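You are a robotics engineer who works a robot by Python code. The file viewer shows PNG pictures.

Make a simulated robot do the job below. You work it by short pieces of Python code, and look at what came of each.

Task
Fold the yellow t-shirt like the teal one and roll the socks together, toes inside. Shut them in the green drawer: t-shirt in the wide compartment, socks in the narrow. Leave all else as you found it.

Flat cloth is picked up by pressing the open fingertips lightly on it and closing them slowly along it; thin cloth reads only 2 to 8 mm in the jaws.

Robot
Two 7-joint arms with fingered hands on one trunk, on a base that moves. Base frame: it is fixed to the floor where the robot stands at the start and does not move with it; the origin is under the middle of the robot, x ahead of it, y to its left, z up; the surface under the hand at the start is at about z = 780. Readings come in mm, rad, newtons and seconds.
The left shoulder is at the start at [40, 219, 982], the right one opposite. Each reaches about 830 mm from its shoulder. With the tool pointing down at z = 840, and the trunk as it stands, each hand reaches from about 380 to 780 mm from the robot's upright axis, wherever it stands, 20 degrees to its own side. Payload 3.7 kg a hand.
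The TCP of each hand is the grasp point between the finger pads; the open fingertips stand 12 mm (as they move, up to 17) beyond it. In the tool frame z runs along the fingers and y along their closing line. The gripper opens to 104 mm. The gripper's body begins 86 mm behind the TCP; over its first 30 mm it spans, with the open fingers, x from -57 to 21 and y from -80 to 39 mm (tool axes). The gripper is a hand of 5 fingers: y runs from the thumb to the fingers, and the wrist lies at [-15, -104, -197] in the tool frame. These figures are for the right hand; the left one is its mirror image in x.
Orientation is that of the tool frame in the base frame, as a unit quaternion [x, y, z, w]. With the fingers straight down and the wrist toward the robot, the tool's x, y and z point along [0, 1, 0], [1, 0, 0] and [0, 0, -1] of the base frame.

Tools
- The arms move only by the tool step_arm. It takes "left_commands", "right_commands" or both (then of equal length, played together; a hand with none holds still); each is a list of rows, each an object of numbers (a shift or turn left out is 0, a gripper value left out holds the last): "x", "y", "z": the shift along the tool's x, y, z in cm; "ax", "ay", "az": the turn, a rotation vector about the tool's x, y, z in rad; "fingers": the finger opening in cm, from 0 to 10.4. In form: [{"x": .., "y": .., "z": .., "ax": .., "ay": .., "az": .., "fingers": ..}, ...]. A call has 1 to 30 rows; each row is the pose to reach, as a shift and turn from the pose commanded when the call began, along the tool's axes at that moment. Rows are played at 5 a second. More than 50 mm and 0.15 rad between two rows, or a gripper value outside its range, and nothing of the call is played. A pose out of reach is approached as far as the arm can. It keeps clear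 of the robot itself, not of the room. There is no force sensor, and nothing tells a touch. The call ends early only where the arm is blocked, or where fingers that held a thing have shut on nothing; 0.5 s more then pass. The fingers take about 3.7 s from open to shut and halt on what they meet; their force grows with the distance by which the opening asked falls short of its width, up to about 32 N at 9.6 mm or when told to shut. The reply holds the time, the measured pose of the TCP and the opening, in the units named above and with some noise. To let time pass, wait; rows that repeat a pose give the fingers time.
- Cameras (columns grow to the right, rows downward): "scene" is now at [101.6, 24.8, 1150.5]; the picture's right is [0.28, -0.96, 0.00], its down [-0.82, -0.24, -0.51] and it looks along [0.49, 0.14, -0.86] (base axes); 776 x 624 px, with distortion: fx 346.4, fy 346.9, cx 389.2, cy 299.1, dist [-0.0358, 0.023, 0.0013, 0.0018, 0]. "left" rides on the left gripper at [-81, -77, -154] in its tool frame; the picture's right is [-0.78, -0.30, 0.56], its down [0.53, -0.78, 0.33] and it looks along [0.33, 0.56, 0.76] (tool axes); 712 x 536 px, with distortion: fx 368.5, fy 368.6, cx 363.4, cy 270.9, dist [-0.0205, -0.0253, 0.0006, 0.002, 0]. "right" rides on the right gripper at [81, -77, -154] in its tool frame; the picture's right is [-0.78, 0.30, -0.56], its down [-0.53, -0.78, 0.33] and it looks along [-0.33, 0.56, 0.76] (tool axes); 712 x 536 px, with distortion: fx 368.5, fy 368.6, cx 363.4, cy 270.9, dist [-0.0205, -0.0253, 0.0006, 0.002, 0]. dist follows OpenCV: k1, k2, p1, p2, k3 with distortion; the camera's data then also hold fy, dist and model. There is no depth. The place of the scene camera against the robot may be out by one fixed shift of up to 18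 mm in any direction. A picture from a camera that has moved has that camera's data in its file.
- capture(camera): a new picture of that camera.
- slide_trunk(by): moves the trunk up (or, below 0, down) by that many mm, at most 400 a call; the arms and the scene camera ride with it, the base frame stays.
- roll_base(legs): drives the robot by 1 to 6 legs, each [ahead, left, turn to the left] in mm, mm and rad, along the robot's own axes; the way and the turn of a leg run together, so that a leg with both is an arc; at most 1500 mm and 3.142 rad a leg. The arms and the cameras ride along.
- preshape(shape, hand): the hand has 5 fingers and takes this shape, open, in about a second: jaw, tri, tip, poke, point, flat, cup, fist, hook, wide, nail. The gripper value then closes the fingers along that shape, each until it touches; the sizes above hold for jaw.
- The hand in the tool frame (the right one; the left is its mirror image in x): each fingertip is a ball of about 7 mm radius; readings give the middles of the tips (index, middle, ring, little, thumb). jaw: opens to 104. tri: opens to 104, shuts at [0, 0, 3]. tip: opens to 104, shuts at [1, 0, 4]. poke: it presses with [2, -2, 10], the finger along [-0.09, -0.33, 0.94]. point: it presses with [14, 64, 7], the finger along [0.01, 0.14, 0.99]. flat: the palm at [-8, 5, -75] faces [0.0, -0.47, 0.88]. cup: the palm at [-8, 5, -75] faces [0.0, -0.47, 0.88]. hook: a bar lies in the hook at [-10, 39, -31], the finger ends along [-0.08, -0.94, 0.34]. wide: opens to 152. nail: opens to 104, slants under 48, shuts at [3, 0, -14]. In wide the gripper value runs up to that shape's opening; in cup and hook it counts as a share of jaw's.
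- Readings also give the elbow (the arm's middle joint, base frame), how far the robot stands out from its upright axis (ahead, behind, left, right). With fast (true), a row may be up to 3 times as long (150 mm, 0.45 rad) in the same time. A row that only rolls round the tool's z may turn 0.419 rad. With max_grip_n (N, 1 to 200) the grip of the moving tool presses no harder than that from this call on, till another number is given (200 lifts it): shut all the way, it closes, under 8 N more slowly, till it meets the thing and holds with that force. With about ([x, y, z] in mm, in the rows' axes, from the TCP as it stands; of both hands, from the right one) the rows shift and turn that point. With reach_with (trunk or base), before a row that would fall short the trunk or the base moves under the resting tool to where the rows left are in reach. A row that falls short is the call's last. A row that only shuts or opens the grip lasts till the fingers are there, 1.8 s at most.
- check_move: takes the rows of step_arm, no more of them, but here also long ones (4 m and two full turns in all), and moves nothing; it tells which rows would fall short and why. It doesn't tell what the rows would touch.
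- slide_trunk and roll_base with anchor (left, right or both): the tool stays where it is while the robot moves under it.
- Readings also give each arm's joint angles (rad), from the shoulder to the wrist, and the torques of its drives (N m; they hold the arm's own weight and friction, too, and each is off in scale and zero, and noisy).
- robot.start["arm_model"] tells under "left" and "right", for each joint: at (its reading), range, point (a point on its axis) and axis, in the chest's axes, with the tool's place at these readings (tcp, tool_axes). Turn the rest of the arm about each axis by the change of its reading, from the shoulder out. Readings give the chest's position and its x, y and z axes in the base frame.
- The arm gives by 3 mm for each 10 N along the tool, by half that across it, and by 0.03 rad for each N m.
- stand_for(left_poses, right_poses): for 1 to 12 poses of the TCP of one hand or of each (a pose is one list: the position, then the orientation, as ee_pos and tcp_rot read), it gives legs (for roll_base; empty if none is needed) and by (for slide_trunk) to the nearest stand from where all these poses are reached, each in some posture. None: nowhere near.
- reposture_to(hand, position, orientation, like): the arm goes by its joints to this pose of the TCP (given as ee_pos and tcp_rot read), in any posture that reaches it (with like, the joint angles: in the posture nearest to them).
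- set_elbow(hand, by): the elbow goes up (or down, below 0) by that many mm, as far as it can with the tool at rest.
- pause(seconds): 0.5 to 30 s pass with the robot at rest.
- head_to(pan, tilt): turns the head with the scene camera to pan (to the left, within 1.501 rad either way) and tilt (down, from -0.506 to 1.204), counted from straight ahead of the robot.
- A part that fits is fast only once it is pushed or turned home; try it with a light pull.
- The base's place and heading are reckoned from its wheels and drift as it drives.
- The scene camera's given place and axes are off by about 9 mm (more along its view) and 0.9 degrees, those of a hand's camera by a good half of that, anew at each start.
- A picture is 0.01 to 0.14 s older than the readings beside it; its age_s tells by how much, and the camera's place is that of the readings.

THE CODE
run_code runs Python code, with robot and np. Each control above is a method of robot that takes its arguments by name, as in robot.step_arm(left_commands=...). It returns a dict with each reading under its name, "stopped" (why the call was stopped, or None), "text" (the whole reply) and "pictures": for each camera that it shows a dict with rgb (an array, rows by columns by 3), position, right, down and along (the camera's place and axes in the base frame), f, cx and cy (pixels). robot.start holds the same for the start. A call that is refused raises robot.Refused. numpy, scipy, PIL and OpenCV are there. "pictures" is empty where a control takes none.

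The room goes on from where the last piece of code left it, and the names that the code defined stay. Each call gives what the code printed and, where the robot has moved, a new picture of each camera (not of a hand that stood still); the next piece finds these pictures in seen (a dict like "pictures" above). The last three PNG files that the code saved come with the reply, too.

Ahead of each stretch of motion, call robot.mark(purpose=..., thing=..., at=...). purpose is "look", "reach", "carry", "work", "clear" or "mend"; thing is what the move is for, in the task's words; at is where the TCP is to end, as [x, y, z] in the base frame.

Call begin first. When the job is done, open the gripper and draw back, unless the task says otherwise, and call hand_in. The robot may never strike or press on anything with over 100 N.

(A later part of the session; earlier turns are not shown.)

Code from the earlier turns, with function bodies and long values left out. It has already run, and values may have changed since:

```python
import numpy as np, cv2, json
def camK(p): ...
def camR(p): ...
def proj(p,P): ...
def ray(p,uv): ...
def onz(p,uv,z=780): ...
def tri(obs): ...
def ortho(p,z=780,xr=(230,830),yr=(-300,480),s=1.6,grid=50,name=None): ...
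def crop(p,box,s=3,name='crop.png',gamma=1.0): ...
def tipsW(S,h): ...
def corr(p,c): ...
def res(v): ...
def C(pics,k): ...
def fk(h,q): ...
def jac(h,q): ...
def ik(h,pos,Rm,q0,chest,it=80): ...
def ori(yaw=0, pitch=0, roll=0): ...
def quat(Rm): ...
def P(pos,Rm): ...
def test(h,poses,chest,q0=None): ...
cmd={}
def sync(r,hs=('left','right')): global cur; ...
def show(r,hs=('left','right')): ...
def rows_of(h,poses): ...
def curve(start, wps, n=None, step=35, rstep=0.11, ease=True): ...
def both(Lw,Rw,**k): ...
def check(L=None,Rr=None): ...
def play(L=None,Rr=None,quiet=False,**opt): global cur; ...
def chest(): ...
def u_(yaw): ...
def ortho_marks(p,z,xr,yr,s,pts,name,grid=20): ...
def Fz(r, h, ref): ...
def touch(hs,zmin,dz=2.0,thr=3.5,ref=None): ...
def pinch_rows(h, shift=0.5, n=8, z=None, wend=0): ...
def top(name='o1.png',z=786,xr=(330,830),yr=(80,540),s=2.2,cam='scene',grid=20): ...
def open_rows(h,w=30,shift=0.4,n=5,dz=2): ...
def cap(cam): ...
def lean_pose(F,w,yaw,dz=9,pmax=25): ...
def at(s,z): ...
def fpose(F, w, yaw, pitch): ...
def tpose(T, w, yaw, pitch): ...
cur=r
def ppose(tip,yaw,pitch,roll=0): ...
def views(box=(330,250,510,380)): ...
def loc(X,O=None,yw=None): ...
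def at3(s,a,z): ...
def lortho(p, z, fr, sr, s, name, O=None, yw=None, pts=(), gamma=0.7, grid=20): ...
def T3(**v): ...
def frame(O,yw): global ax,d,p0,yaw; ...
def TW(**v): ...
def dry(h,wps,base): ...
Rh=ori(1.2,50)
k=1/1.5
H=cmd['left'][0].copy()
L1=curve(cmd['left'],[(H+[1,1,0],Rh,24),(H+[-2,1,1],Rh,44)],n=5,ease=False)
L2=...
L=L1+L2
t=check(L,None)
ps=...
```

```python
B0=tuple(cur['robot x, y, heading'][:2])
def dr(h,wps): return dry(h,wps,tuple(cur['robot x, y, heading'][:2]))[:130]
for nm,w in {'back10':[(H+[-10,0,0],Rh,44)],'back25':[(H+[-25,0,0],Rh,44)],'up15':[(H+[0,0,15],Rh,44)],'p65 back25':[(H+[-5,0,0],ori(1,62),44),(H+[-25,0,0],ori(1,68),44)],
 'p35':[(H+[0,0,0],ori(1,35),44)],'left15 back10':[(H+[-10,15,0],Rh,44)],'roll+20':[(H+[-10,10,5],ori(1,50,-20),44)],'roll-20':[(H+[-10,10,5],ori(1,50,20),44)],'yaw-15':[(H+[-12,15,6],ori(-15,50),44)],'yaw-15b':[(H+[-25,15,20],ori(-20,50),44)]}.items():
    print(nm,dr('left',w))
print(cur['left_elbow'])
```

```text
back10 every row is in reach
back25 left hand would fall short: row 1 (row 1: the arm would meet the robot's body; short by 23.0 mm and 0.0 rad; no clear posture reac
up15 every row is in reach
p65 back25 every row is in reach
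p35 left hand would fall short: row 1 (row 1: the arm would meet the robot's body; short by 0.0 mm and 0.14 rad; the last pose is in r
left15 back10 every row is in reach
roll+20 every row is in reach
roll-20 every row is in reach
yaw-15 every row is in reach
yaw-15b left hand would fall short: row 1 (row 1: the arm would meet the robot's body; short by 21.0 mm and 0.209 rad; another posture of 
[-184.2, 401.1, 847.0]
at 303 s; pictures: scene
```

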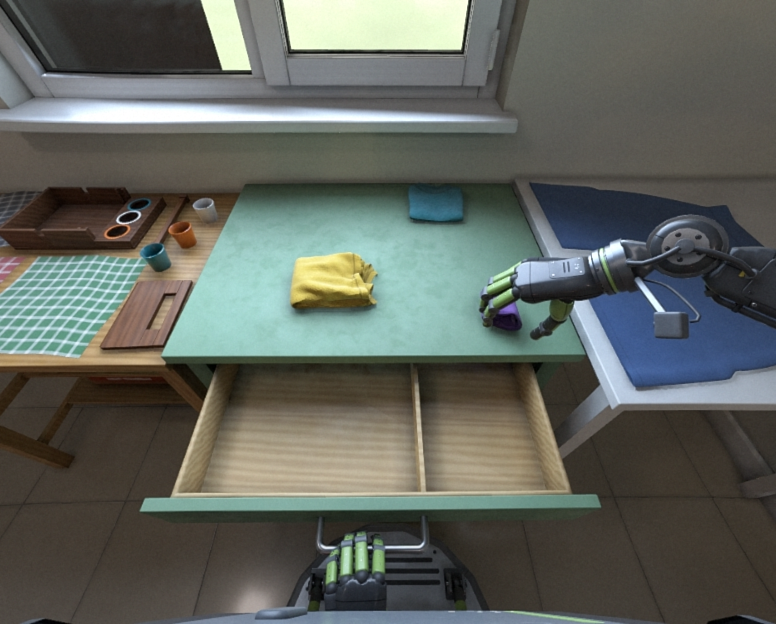

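```python
def build(pre):
    L1=curve(cmd['left'],[(H+[-1,1,1],ori(1,54),24),(H+[-6,2,2],ori(1,62),46)],n=5,ease=False)
    L2=curve(L1[-1],[(H+[-14,40,3],ori(0,66),50),(H+[-14,140,6],ori(-4,64),52),(H+[-12,215,70],ori(-18,52),54),((80,345,850),ori(-38,38),54),((310,335,885),ori(-68,29),54)]+pre,step=42,rstep=0.13)
    return L1+L2
for (yw,pt,rl) in [(-84,34,0),(-82,33,6),(-80,32,10),(-78,32,12)]:
    def tp(T,w,yw=yw,pt=pt,rl=rl):
        Rm=ori(yw,pt,rl);return (np.array(T,float)-Rm@np.array([0,-(w/2+7.5),2.8]),Rm,w)
    L=build([tp((464,326,836),50),tp((467,321,800),48)])
    print(yw,pt,rl,len(L));t=check(L,None)[:200]
    if t.startswith('every'): break
```

```text
-84 34 0 29
left hand would fall short: row 20, 21, 22, 23, 24, 25, 26, 27, 28, 29 (row 20: joint 2, 7 at its end (1 is at the shoulder); short by 23.0 mm and 0.052 rad; the last pose is in reach with the trunk moved by -100.0 mm; with reach_with the robot looks for a place from which the rows are in reach)
left fingertips at the last pose, as now bent (base frame): [[462.0, 288.0, 820.0], [482.0, 292.0, 820.0], [498.0, 292.0, 825.0], [513.0, 302.0, 834.0], [469.0, 302.0, 814.0]]
-82 33 6 29
left hand would fall short: row 20, 21, 22, 23, 24, 25, 26, 27, 28, 29 (row 20: joint 2, 7 at its end (1 is at the shoulder); short by 23.0 mm and 0.052 rad; another posture of the arm reaches the last pose; with reach_with the robot looks for a place from which the rows are in reach)
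left fingertips at the last pose, as now bent (base frame): [[463.0, 287.0, 819.0], [483.0, 292.0, 821.0], [498.0, 294.0, 827.0], [511.0, 305.0, 837.0], [469.0, 301.0, 814.0]]
-80 32 10 29
left hand would fall short: row 20, 21, 22, 23, 24, 25, 26, 27, 28, 29 (row 20: joint 2, 7 at its end (1 is at the shoulder); short by 23.0 mm and 0.052 rad; another posture of the arm reaches the last pose; with reach_with the robot looks for a place from which the rows are in reach)
left fingertips at the last pose, as now bent (base frame): [[465.0, 286.0, 818.0], [483.0, 293.0, 821.0], [499.0, 295.0, 828.0], [510.0, 307.0, 839.0], [470.0, 301.0, 813.0]]
-78 32 12 29
left hand would fall short: row 20, 21, 22, 23, 24, 25, 26, 27, 28, 29 (row 20: joint 2, 7 at its end (1 is at the shoulder); short by 23.0 mm and 0.052 rad; another posture of the arm reaches the last pose; with reach_with the robot looks for a place from which the rows are in reach)
left fingertips at the last pose, as now bent (base frame): [[466.0, 286.0, 818.0], [484.0, 294.0, 821.0], [499.0, 297.0, 829.0], [510.0, 309.0, 841.0], [471.0, 301.0, 813.0]]
at 303 s; pictures: scene
```

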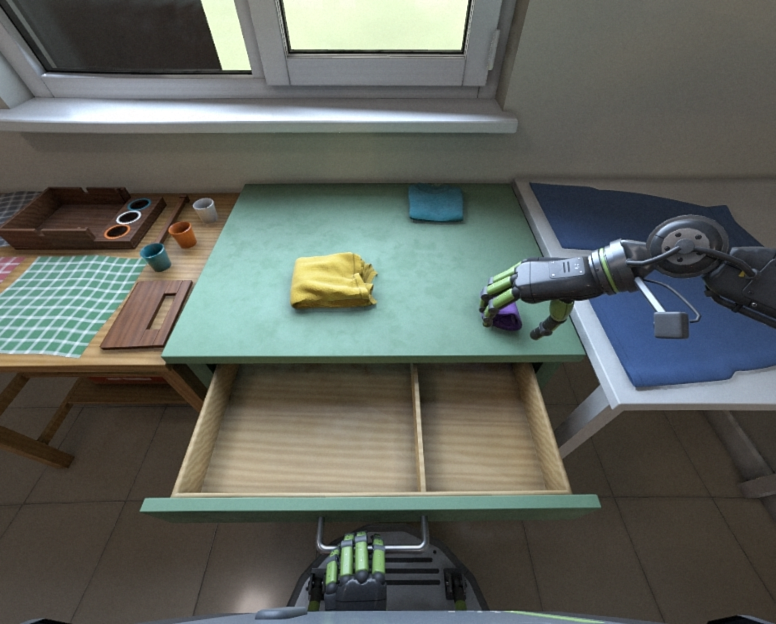

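```python
def build(pre,mid):
    L1=curve(cmd['left'],[(H+[-1,1,1],ori(1,54),24),(H+[-6,2,2],ori(1,62),46)],n=5,ease=False)
    L2=curve(L1[-1],[(H+[-14,40,3],ori(0,66),50),(H+[-14,140,6],ori(-2,65),52),(H+[-12,200,70],ori(-4,60),54)]+mid+pre,step=44,rstep=0.135)
    return L1+L2
def tp(T,w,yw=-82,pt=33,rl=6):
    Rm=ori(yw,pt,rl);return (np.array(T,float)-Rm@np.array([0,-(w/2+7.5),2.8]),Rm,w)
good=None
for mid in ([((70,320,860),ori(-6,55),54),((270,310,885),ori(-20,52),54),((410,305,885),ori(-55,46),54)],
            [((70,320,860),ori(-6,60),54),((270,300,890),ori(-15,58),54),((410,300,890),ori(-50,52),54)],
            [((70,320,860),ori(-3,50),54),((300,300,885),ori(-10,45),54),((430,300,885),ori(-45,42),54)]):
    L=build([tp((464,326,836),50),tp((467,321,800),48)],mid)
    print(len(L));t=check(L,None)[:200]
    if t.startswith('every'): good=L;break
```

```text
31
every row is in reach
left fingertips at the last pose, as now bent (base frame): [[462.0, 290.0, 846.0], [481.0, 295.0, 848.0], [497.0, 297.0, 854.0], [510.0, 308.0, 864.0], [468.0, 304.0, 841.0]]
at 303 s; pictures: scene
```

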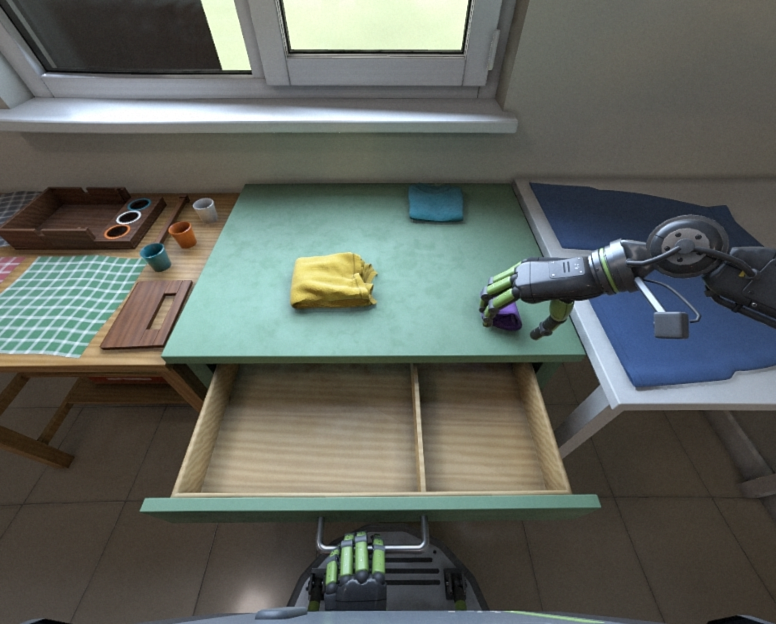

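```python
L1=curve(cmd['left'],[(H+[-1,1,1],ori(1,54),24),(H+[-6,2,2],ori(1,62),46)],n=5,ease=False)
L2=curve(L1[-1],[(H+[-14,40,3],ori(0,66),50),(H+[-14,140,6],ori(-2,65),52),(H+[-12,200,75],ori(-4,60),54),((70,320,862),ori(-6,55),54),((270,310,885),ori(-20,52),54),((410,305,885),ori(-55,46),54),tp((464,326,836),50),tp((467,321,802),48)],n=25,step=44,rstep=0.135)
L=L1+L2
def pts_hand(P,Rm,w):
    loc_=np.array([[0,w/2+7,4],[28,w/2+7,0],[0,-w/2-7,3],[0,w/2+22,-25],[0,w/2+28,-50],[0,-w/2-25,-25],[0,-72,-80],[45,w/2+10,-19]],float);return P+loc_@Rm.T
m=999
for P,Rm,w in L:
    X=pts_hand(P,Rm,w)
    dx=np.maximum(np.maximum(58-X[:,0],X[:,0]-82),0);dz=np.maximum(X[:,2]-752,0);m=min(m,np.hypot(dx,dz).min())
steps=[np.linalg.norm(L[i+1][0]-L[i][0]) for i in range(len(L)-1)]
print('clear of front',m,'max step',max(steps))
if m>12 and max(steps)<50 and check(L,None).startswith('every'):
    robot.mark(purpose='reach',thing='yellow t-shirt',at=L[-1][0].round().tolist())
    r=play(L,None)
    print(tipsW(r,'left').round(),r['left_elbow'])
    ps={k:cap(k) for k in ['scene','left','right']}
    crop(ps['left'],(250,180,620,480),3,'c2.png',0.7)
```

```text
clear of front 26.386770319015355 max step 49.20921138006209
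every row is in reach
left fingertips at the last pose, as now bent (base frame): [[463.0, 287.0, 821.0], [483.0, 292.0, 823.0], [498.0, 294.0, 829.0], [511.0, 305.0, 839.0], [469.0, 301.0, 816.0]]
t 311.6 stopped None base [-143.5, 89.9, 0.008] chest [-140.7, 92.3, 1141.4]
left [469.3, 297.5, 820.7] err [-0.9  1.2 -0.8] rerr [ 0.001 -0.001  0.003] w 48.4 q [1.02, 0.4, -0.54, 0.43, -1.23, 1.45, 1.32]
    tau [16.4, 3.71, 4.22, 5.33, 1.11, 0.03, 0.21] tips [[-5.3, 31.3, 4.2], [11.2, 31.0, 3.7], [27.7, 32.8, 0.0], [0.1, -31.9, 2.8]]
[[469. 268. 834.]
 [485. 272. 835.]
 [500. 276. 841.]
 [513. 284. 853.]
 [466. 323. 801.]] [155.1, 429.0, 1001.1]
at 312 s; pictures: scene, left, c2.png
```

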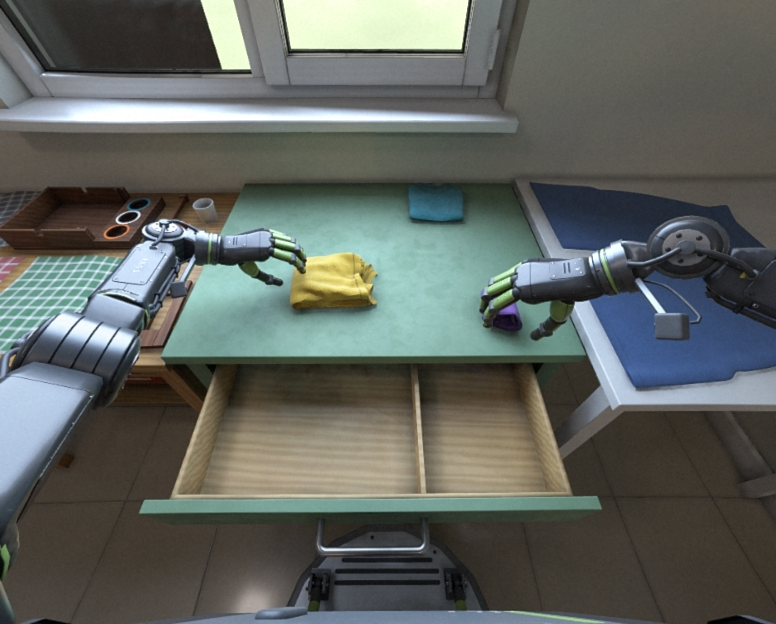

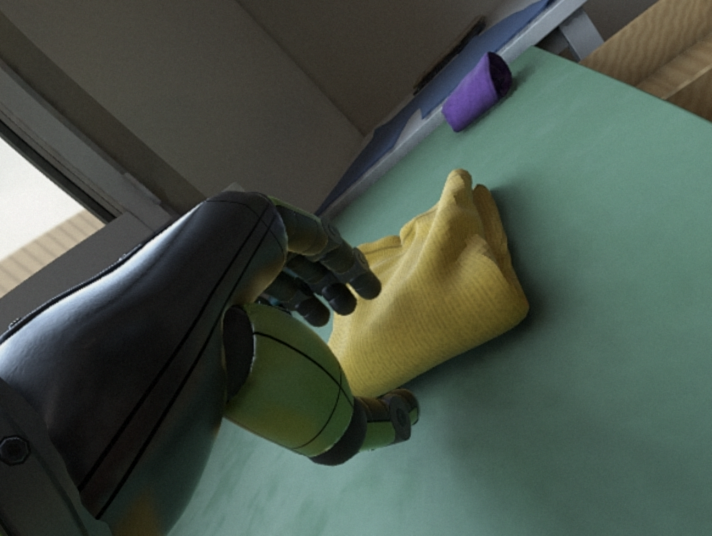

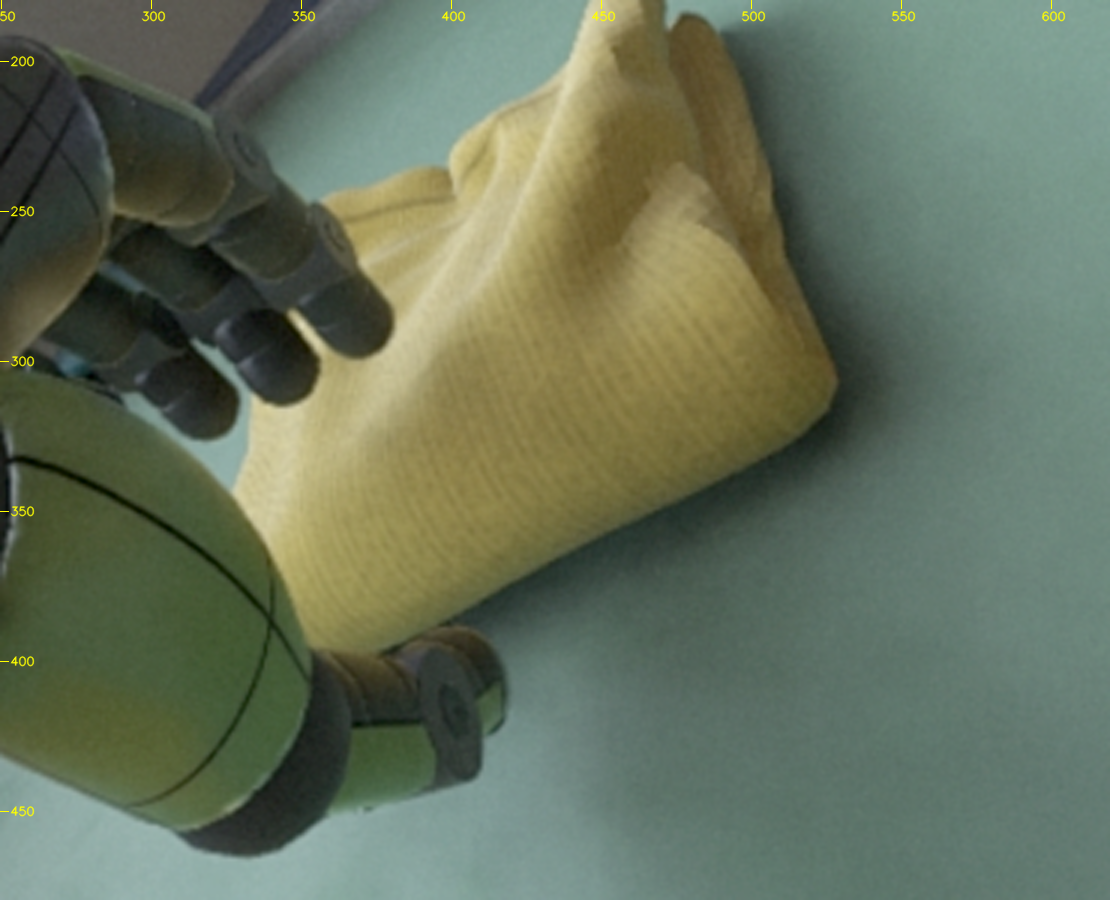

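```python
L1=curve(cmd['left'],[tp((467,313,788.5),43)],n=3)
L2=curve(L1[-1],[tp((469,297,788),27,pt=35),tp((471,273,788.5),14,pt=40)],n=8,ease=False)
L=L1+L2+[(L2[-1][0],L2[-1][1],0.)]*3
if check(L,None).startswith('every'):
    robot.mark(purpose='reach',thing='yellow t-shirt',at=L[-1][0].round().tolist())
    r=play(L,None,max_grip_n=16)
    print(tipsW(r,'left').round(),r['left_elbow'])
    ps={k:cap(k) for k in ['scene','left','right']}
    crop(ps['left'],(250,180,620,480),3,'c2.png',0.7);crop(ps['scene'],(255,230,395,320),7,'c1.png',0.8)
```

```text
left hand would fall short: row 7, 8, 9, 10, 11, 12, 13, 14 (row 7: the arm is stretched; short by 4.0 mm and 0.017 rad; the last pose is in reach with the trunk moved by -50.0 mm; with reach_with the robot looks for a place from which the rows are in reach)
left fingertips at the last pose, as now bent (base frame): [[470.0, 237.0, 816.0], [486.0, 240.0, 817.0], [501.0, 245.0, 822.0], [515.0, 255.0, 834.0], [469.0, 287.0, 777.0]]
at 312 s; pictures: scene
```

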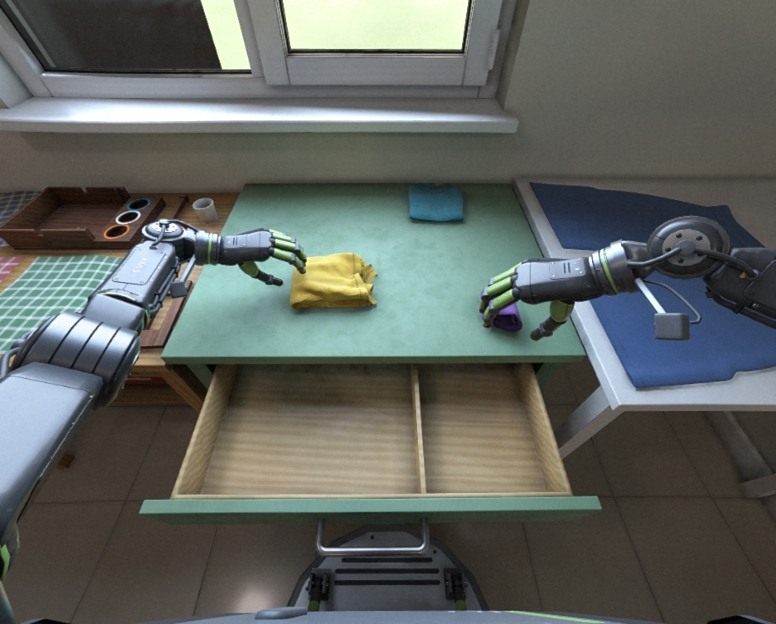

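```python
for yw,rl in ((-79,9),(-77,11),(-75,13)):
    L1=curve(cmd['left'],[tp((467,313,788.5),43,yw=yw,rl=rl)],n=3)
    L2=curve(L1[-1],[tp((469,297,788),27,yw=yw,rl=rl,pt=34),tp((471,273,788.5),14,yw=yw,rl=rl,pt=38)],n=8,ease=False)
    L=L1+L2+[(L2[-1][0],L2[-1][1],0.)]*3
    ok=check(L,None).startswith('every')
    if ok: break
if ok:
    print(yw,rl)
    robot.mark(purpose='reach',thing='yellow t-shirt',at=L[-1][0].round().tolist())
    r=play(L,None,max_grip_n=16)
    print(tipsW(r,'left').round(),r['left_elbow'])
    ps={k:cap(k) for k in ['scene','left','right']}
    crop(ps['left'],(250,180,620,480),3,'c2.png',0.7);crop(ps['scene'],(255,230,395,320),7,'c1.png',0.8)
```

```text
every row is in reach
left fingertips at the last pose, as now bent (base frame): [[472.0, 236.0, 815.0], [488.0, 241.0, 817.0], [502.0, 247.0, 822.0], [515.0, 256.0, 835.0], [468.0, 287.0, 777.0]]
-79 9
t 315.2 stopped None base [-143.5, 89.9, 0.008] chest [-140.9, 92.1, 1141.4]
left [471.4, 264.5, 799.3] err [-1.   1.1 -0.3] rerr [ 0.003 -0.003 -0.002] w 10.0 q [0.87, 0.39, -0.48, 0.58, -1.17, 1.3, 1.31]
    tau [15.64, 3.04, 4.16, 5.13, 0.87, 0.12, 0.17] tips [[-6.3, 11.7, 4.0], [11.1, 10.7, 3.1], [27.0, 8.0, -0.5], [-1.7, -8.4, 1.2]]
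[[468. 251. 803.]
 [484. 258. 805.]
 [498. 266. 808.]
 [511. 277. 819.]
 [469. 270. 793.]] [133.0, 424.9, 964.0]
at 315 s; pictures: scene, left, c2.png, c1.png
```

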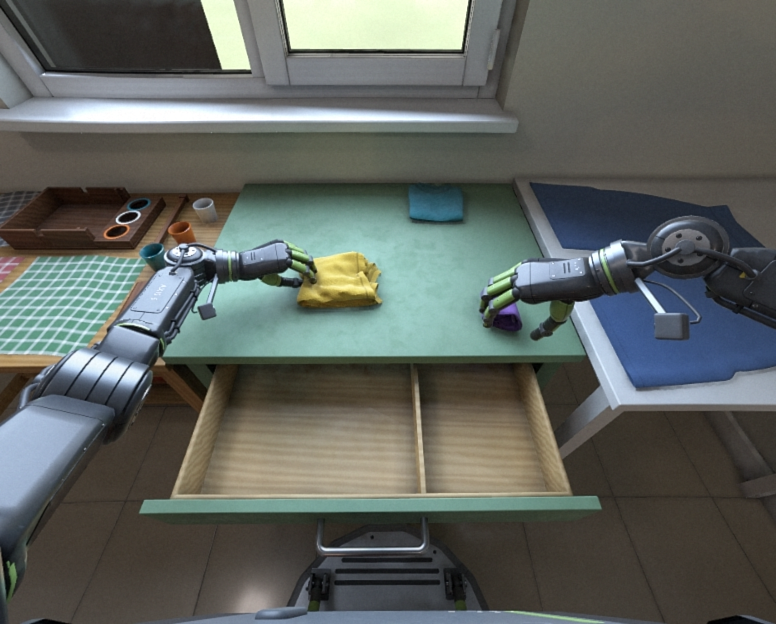

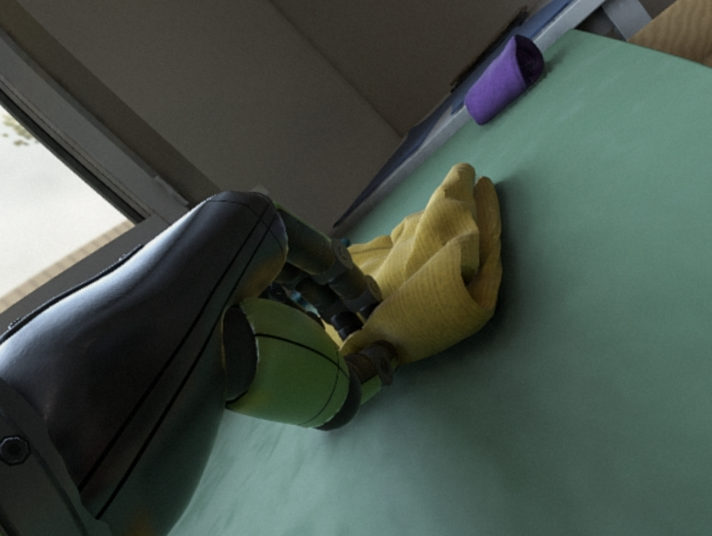

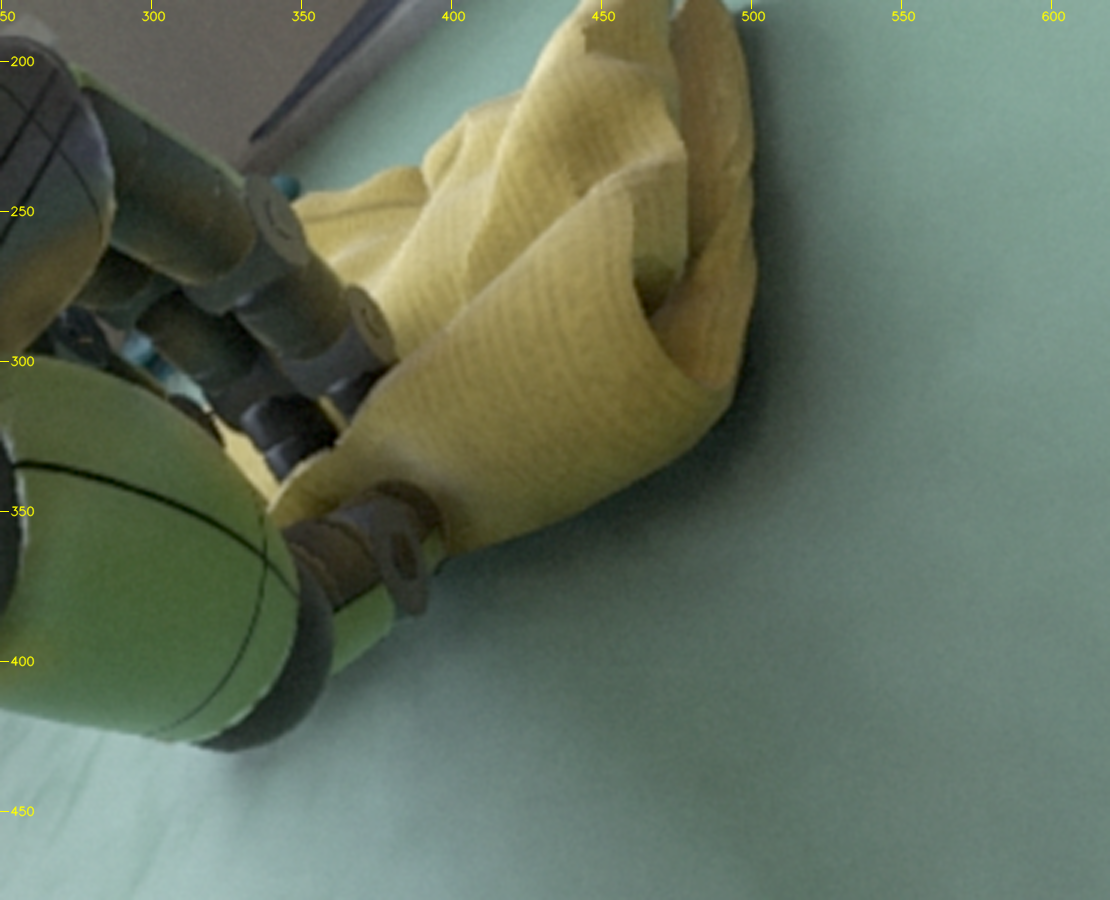

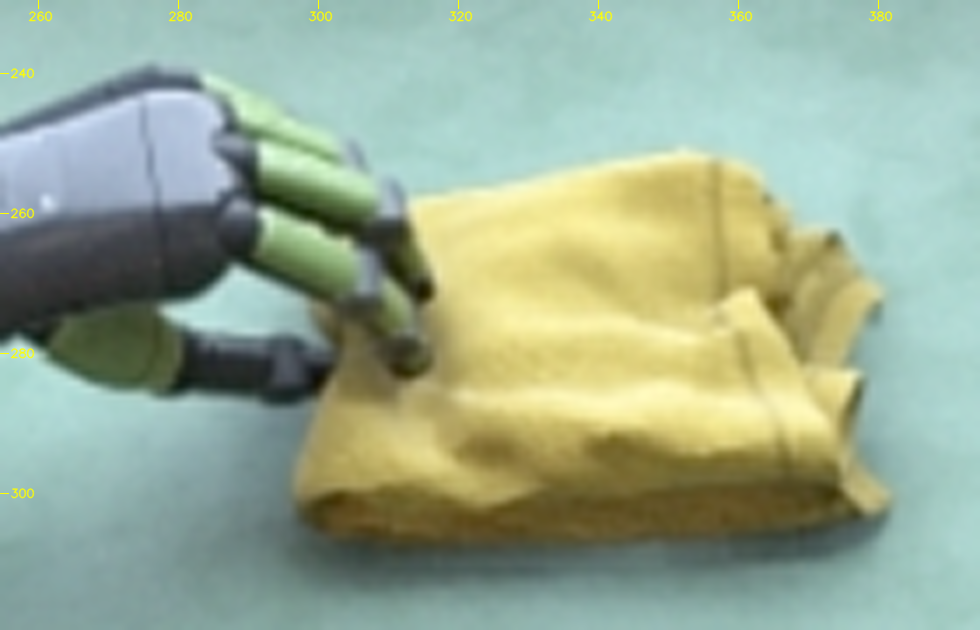

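```python
L=curve(cmd['left'],[((469,258,825),ori(-80,35,8),0),((462,228,885),ori(-82,24,5),0),((448,195,945),ori(-85,12,2),0),((420,185,975),ori(-88,4,0),0)],step=20,rstep=0.1)
print(len(L))
if check(L,None).startswith('every'):
    robot.mark(purpose='carry',thing='yellow t-shirt',at=[193,165,685])
    r=play(L,None)
    ps={k:cap(k) for k in ['scene','left','right']}
    crop(ps['right'],(280,0,560,280),3.5,'c3.png',0.8);crop(ps['scene'],(255,190,415,330),6,'c1.png',0.8)
```

```text
13
every row is in reach
left fingertips at the last pose, as now bent (base frame): [[414.0, 174.0, 972.0], [431.0, 175.0, 973.0], [447.0, 178.0, 975.0], [463.0, 179.0, 987.0], [418.0, 193.0, 973.0]]
t 318.3 stopped None base [-143.5, 89.9, 0.008] chest [-140.5, 91.7, 1140.2]
left [419.4, 185.4, 974.7] err [-0.6  0.4 -0.3] rerr [-0.004 -0.001  0.005] w 9.6 q [1.26, 0.42, -0.85, 1.16, -1.52, 1.53, 2.25]
    tau [17.01, 0.24, 8.08, 3.41, 0.69, -0.78, 0.24] tips [[-6.3, 11.7, 4.0], [11.1, 10.7, 3.1], [27.0, 6.9, 0.8], [-1.7, -8.4, 1.2]]
at 318 s; pictures: scene, left, c3.png, c1.png
```

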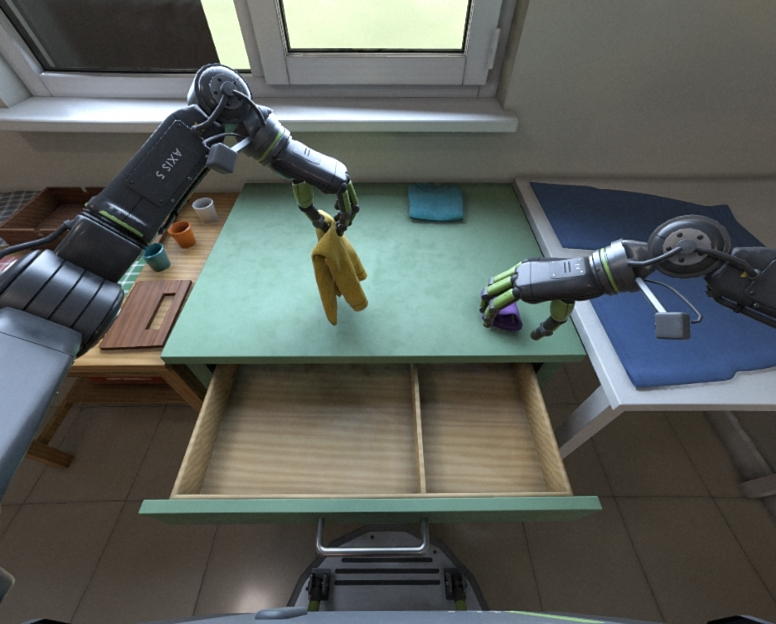

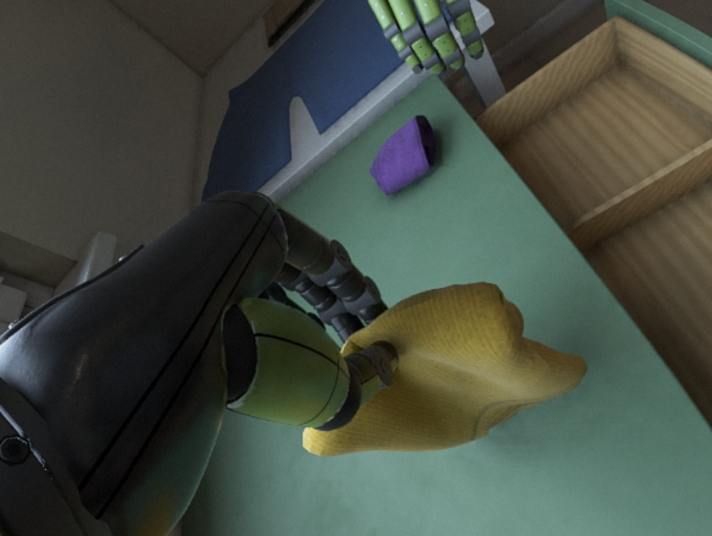

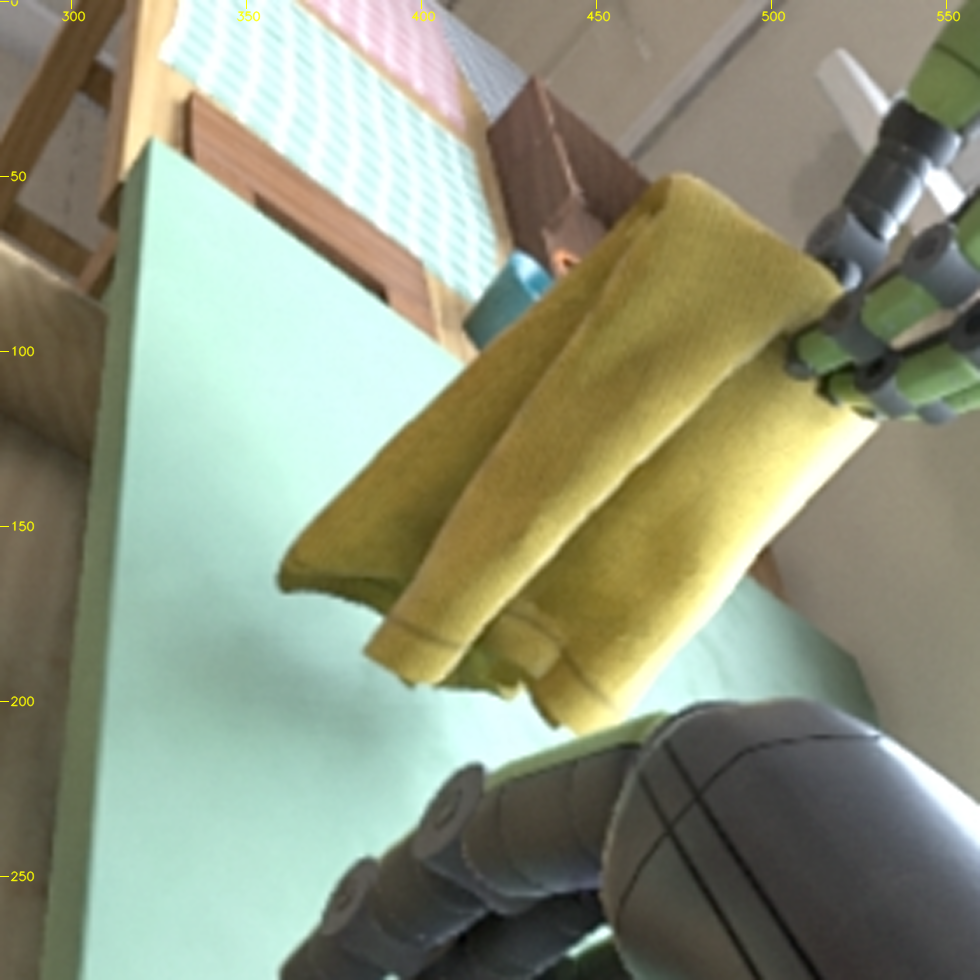

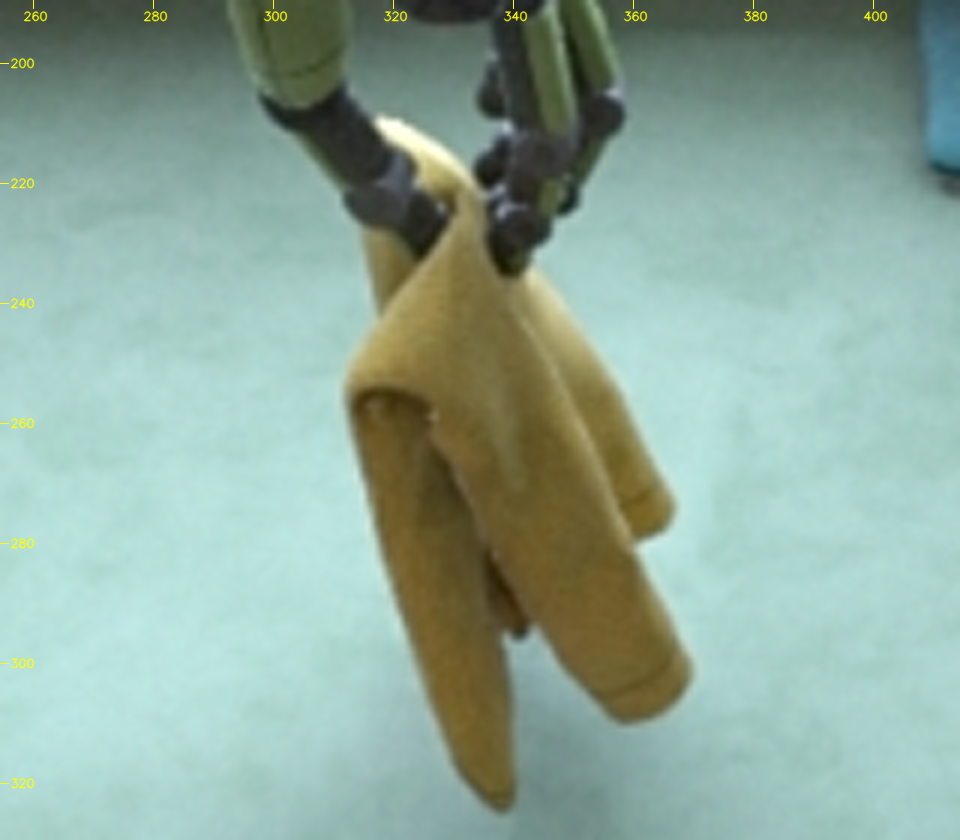

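```python
print('hem near',TW(scene=(360,309),right=(388,187)),'collar near',TW(scene=(338,324),right=(362,165)),'hem far',TW(scene=(364,278),right=(450,208)),'fold near',TW(scene=(318,254),right=(470,52)))
for pt in (-35,-30,-25):
    W=[((300,300,950),ori(-89,-15),0),((193,400,905),ori(-89,pt),0),((193,450,860),ori(-89,pt),0),((193,380,815),ori(-89,pt),0),((193,290,760),ori(-89,pt),0),((193,165,690),ori(-89,pt),0),((193,130,700),ori(-89,pt),0)]
    print(pt,dry('left',W,tuple(cur['robot x, y, heading'][:2]))[:260])
```

```text
hem near (array([366.8, 148. , 832. ]), [1.7, 1.7]) collar near (array([344.6, 187.6, 814.3]), [2.7, 2.7]) hem far (array([436.7, 142.1, 850.7]), [5.2, 5.2]) fold near (array([354.1, 202.1, 974.5]), [2.6, 2.6])
-35 every row is in reach
-30 every row is in reach
-25 every row is in reach
at 320 s; pictures: scene
```

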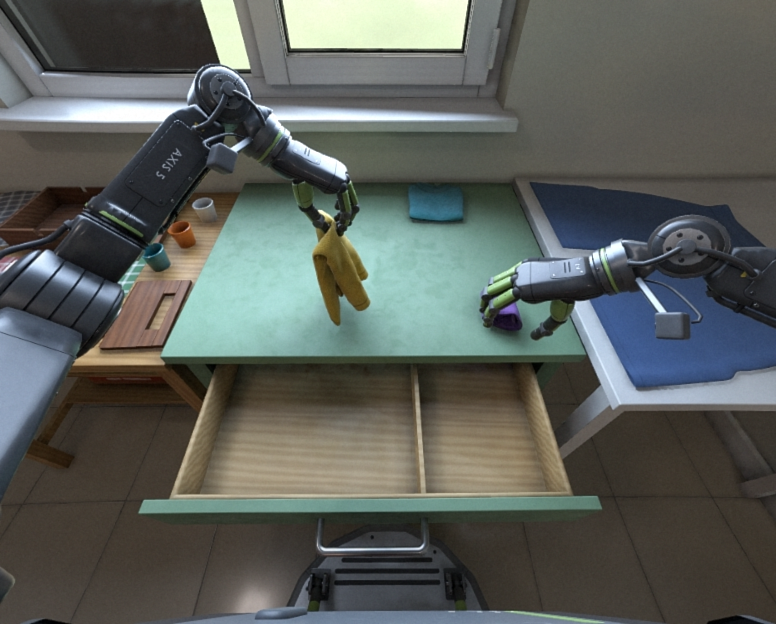

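```python
L=curve(cmd['left'],[((310,250,975),ori(-88,-8),0),((212,325,955),ori(-89,-24),0),((198,372,895),ori(-89,-38),0)],step=26,rstep=0.09)
print(len(L))
if check(L,None).startswith('every'):
    r=play(L,None)
    ps={k:cap(k) for k in ['scene','left','right']}
    crop(ps['right'],(140,0,420,220),3.5,'c3.png',0.8);crop(ps['scene'],(130,320,330,480),5,'c1.png',0.8)
```

```text
16
every row is in reach
left fingertips at the last pose, as now bent (base frame): [[192.0, 366.0, 885.0], [209.0, 366.0, 885.0], [225.0, 368.0, 890.0], [241.0, 358.0, 899.0], [196.0, 379.0, 899.0]]
t 324.3 stopped None base [-143.5, 89.9, 0.008] chest [-141.6, 92.6, 1140.5]
left [197.5, 372.1, 894.9] err [-0.5  0.1 -0.1] rerr [-0.003  0.004  0.003] w 4.4 q [1.01, 1.01, -1.0, 2.18, -1.77, 1.81, 2.64]
    tau [10.42, 3.81, 8.05, 1.18, 0.02, -0.01, 0.11] tips [[-6.4, 10.2, 3.7], [10.9, 9.4, 4.0], [27.7, 3.5, 0.8], [-1.0, -7.7, 2.2]]
at 325 s; pictures: scene, left, c3.png, c1.png
```

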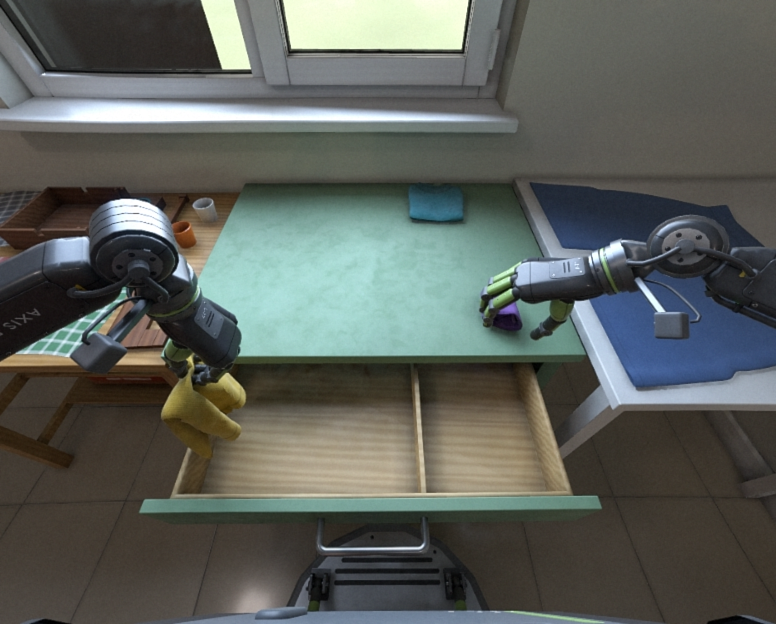

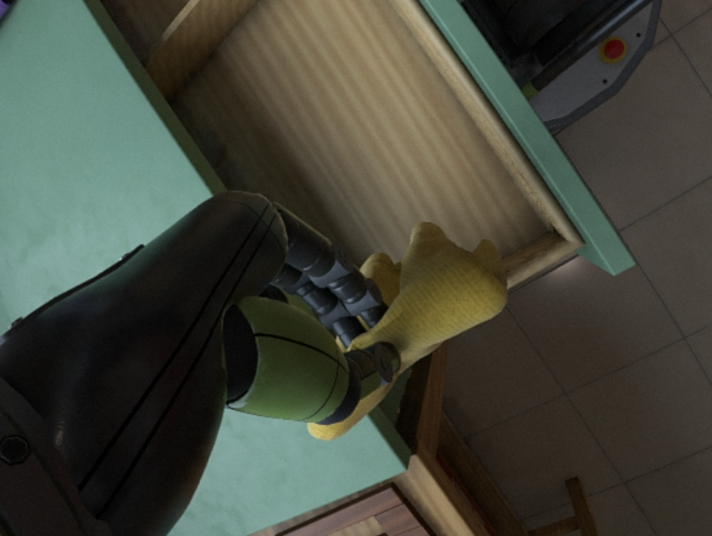

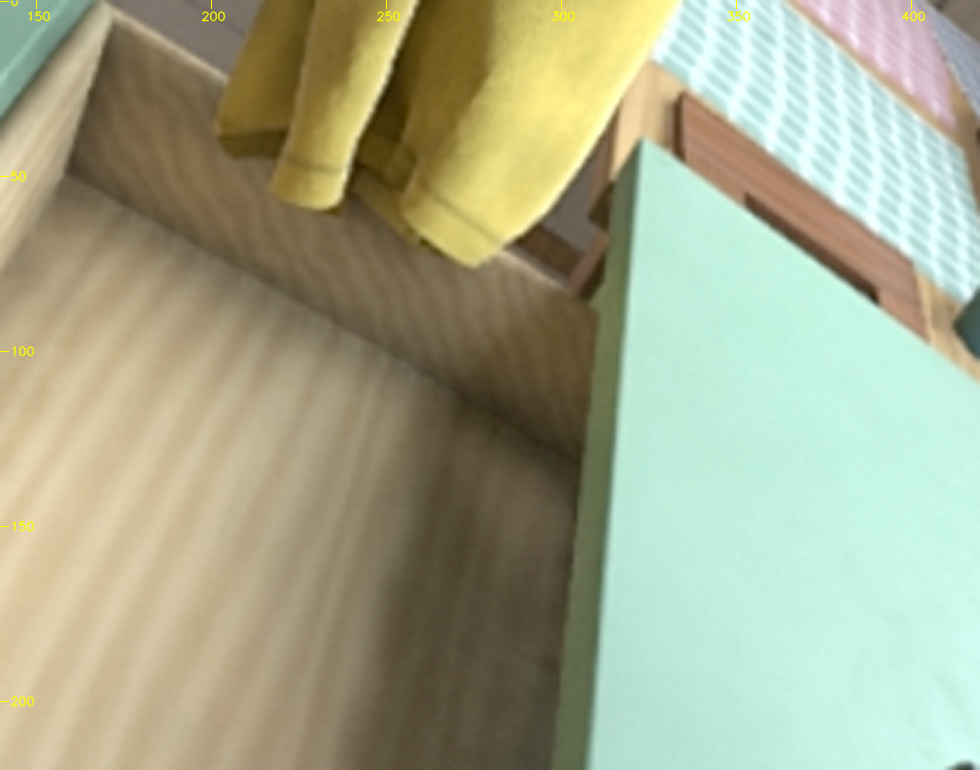

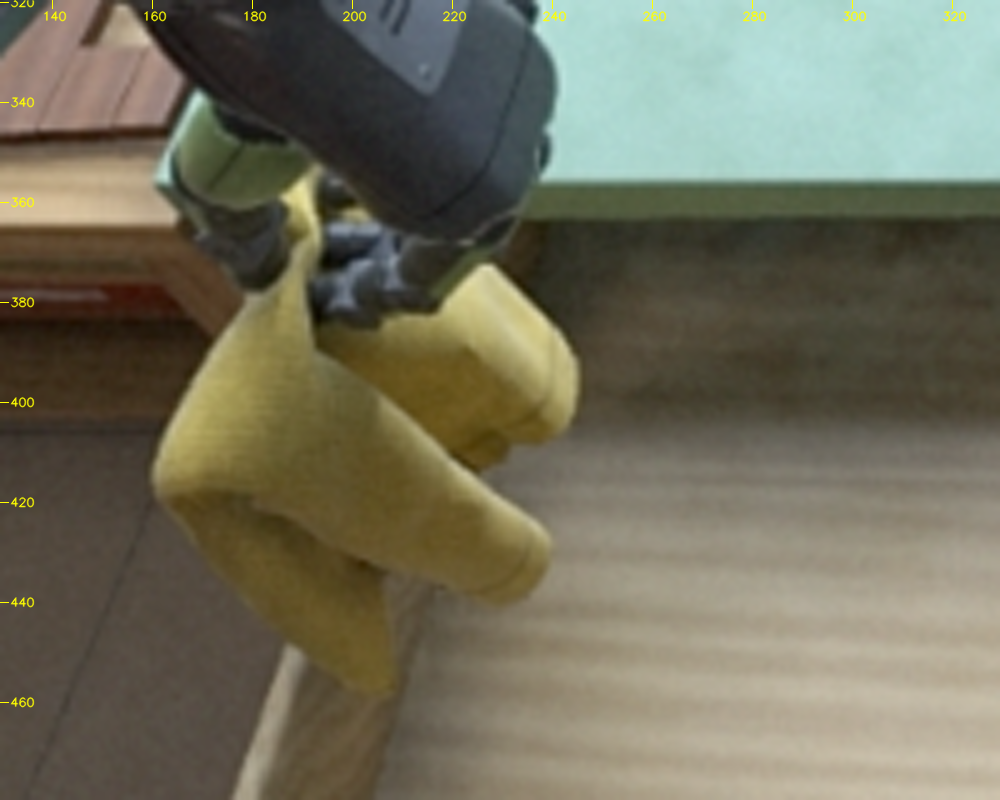

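```python
c=TW(scene=(204,458),right=(203,39));h_=TW(scene=(232,440),right=(228,58));hf=TW(scene=(240,405),right=(275,75))
print(c,h_,hf)
Lc=895-c[0][2];print('length',Lc)
z0=659+min(max(Lc,158),175)
Ro=ori(-89,-36)
L=curve(cmd['left'],[((198,380,z0+14),Ro,0),((198,368,z0-4),Ro,0),((198,330,z0-18),Ro,0),((198,290,z0-32),Ro,0),((198,255,z0-50),Ro,0)],step=18)
print(len(L))
if check(L,None).startswith('every'):
    r=play(L,None)
    ps={k:cap(k) for k in ['scene','left','right']}
    crop(ps['right'],(100,0,380,240),3.5,'c3.png',0.8);crop(ps['scene'],(180,340,380,500),5,'c1.png',0.8)
```

```text
(array([131.5, 393. , 730.1]), [6.3, 6.3]) (array([164.1, 353.7, 743.1]), [1.6, 1.6]) (array([222.9, 352.3, 757.7]), [6.1, 6.1])
length 164.89999999999998
14
every row is in reach
left fingertips at the last pose, as now bent (base frame): [[192.0, 249.0, 765.0], [209.0, 250.0, 765.0], [225.0, 253.0, 770.0], [241.0, 244.0, 780.0], [196.0, 263.0, 777.0]]
t 328.5 stopped None base [-143.5, 89.9, 0.008] chest [-141.5, 91.7, 1141.0]
left [197.6, 254.0, 773.5] err [-0.4 -1.  -0.4] rerr [ 0.004 -0.     0.003] w 4.4 q [0.84, 0.65, -1.22, 2.02, -2.13, 1.68, 2.81]
    tau [10.65, 2.73, 7.94, 3.87, 0.05, -0.23, 0.12] tips [[-6.4, 10.2, 3.7], [10.9, 9.4, 4.0], [27.7, 3.5, 0.8], [-1.0, -7.7, 2.2]]
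at 328 s; pictures: scene, left, c3.png, c1.png
```

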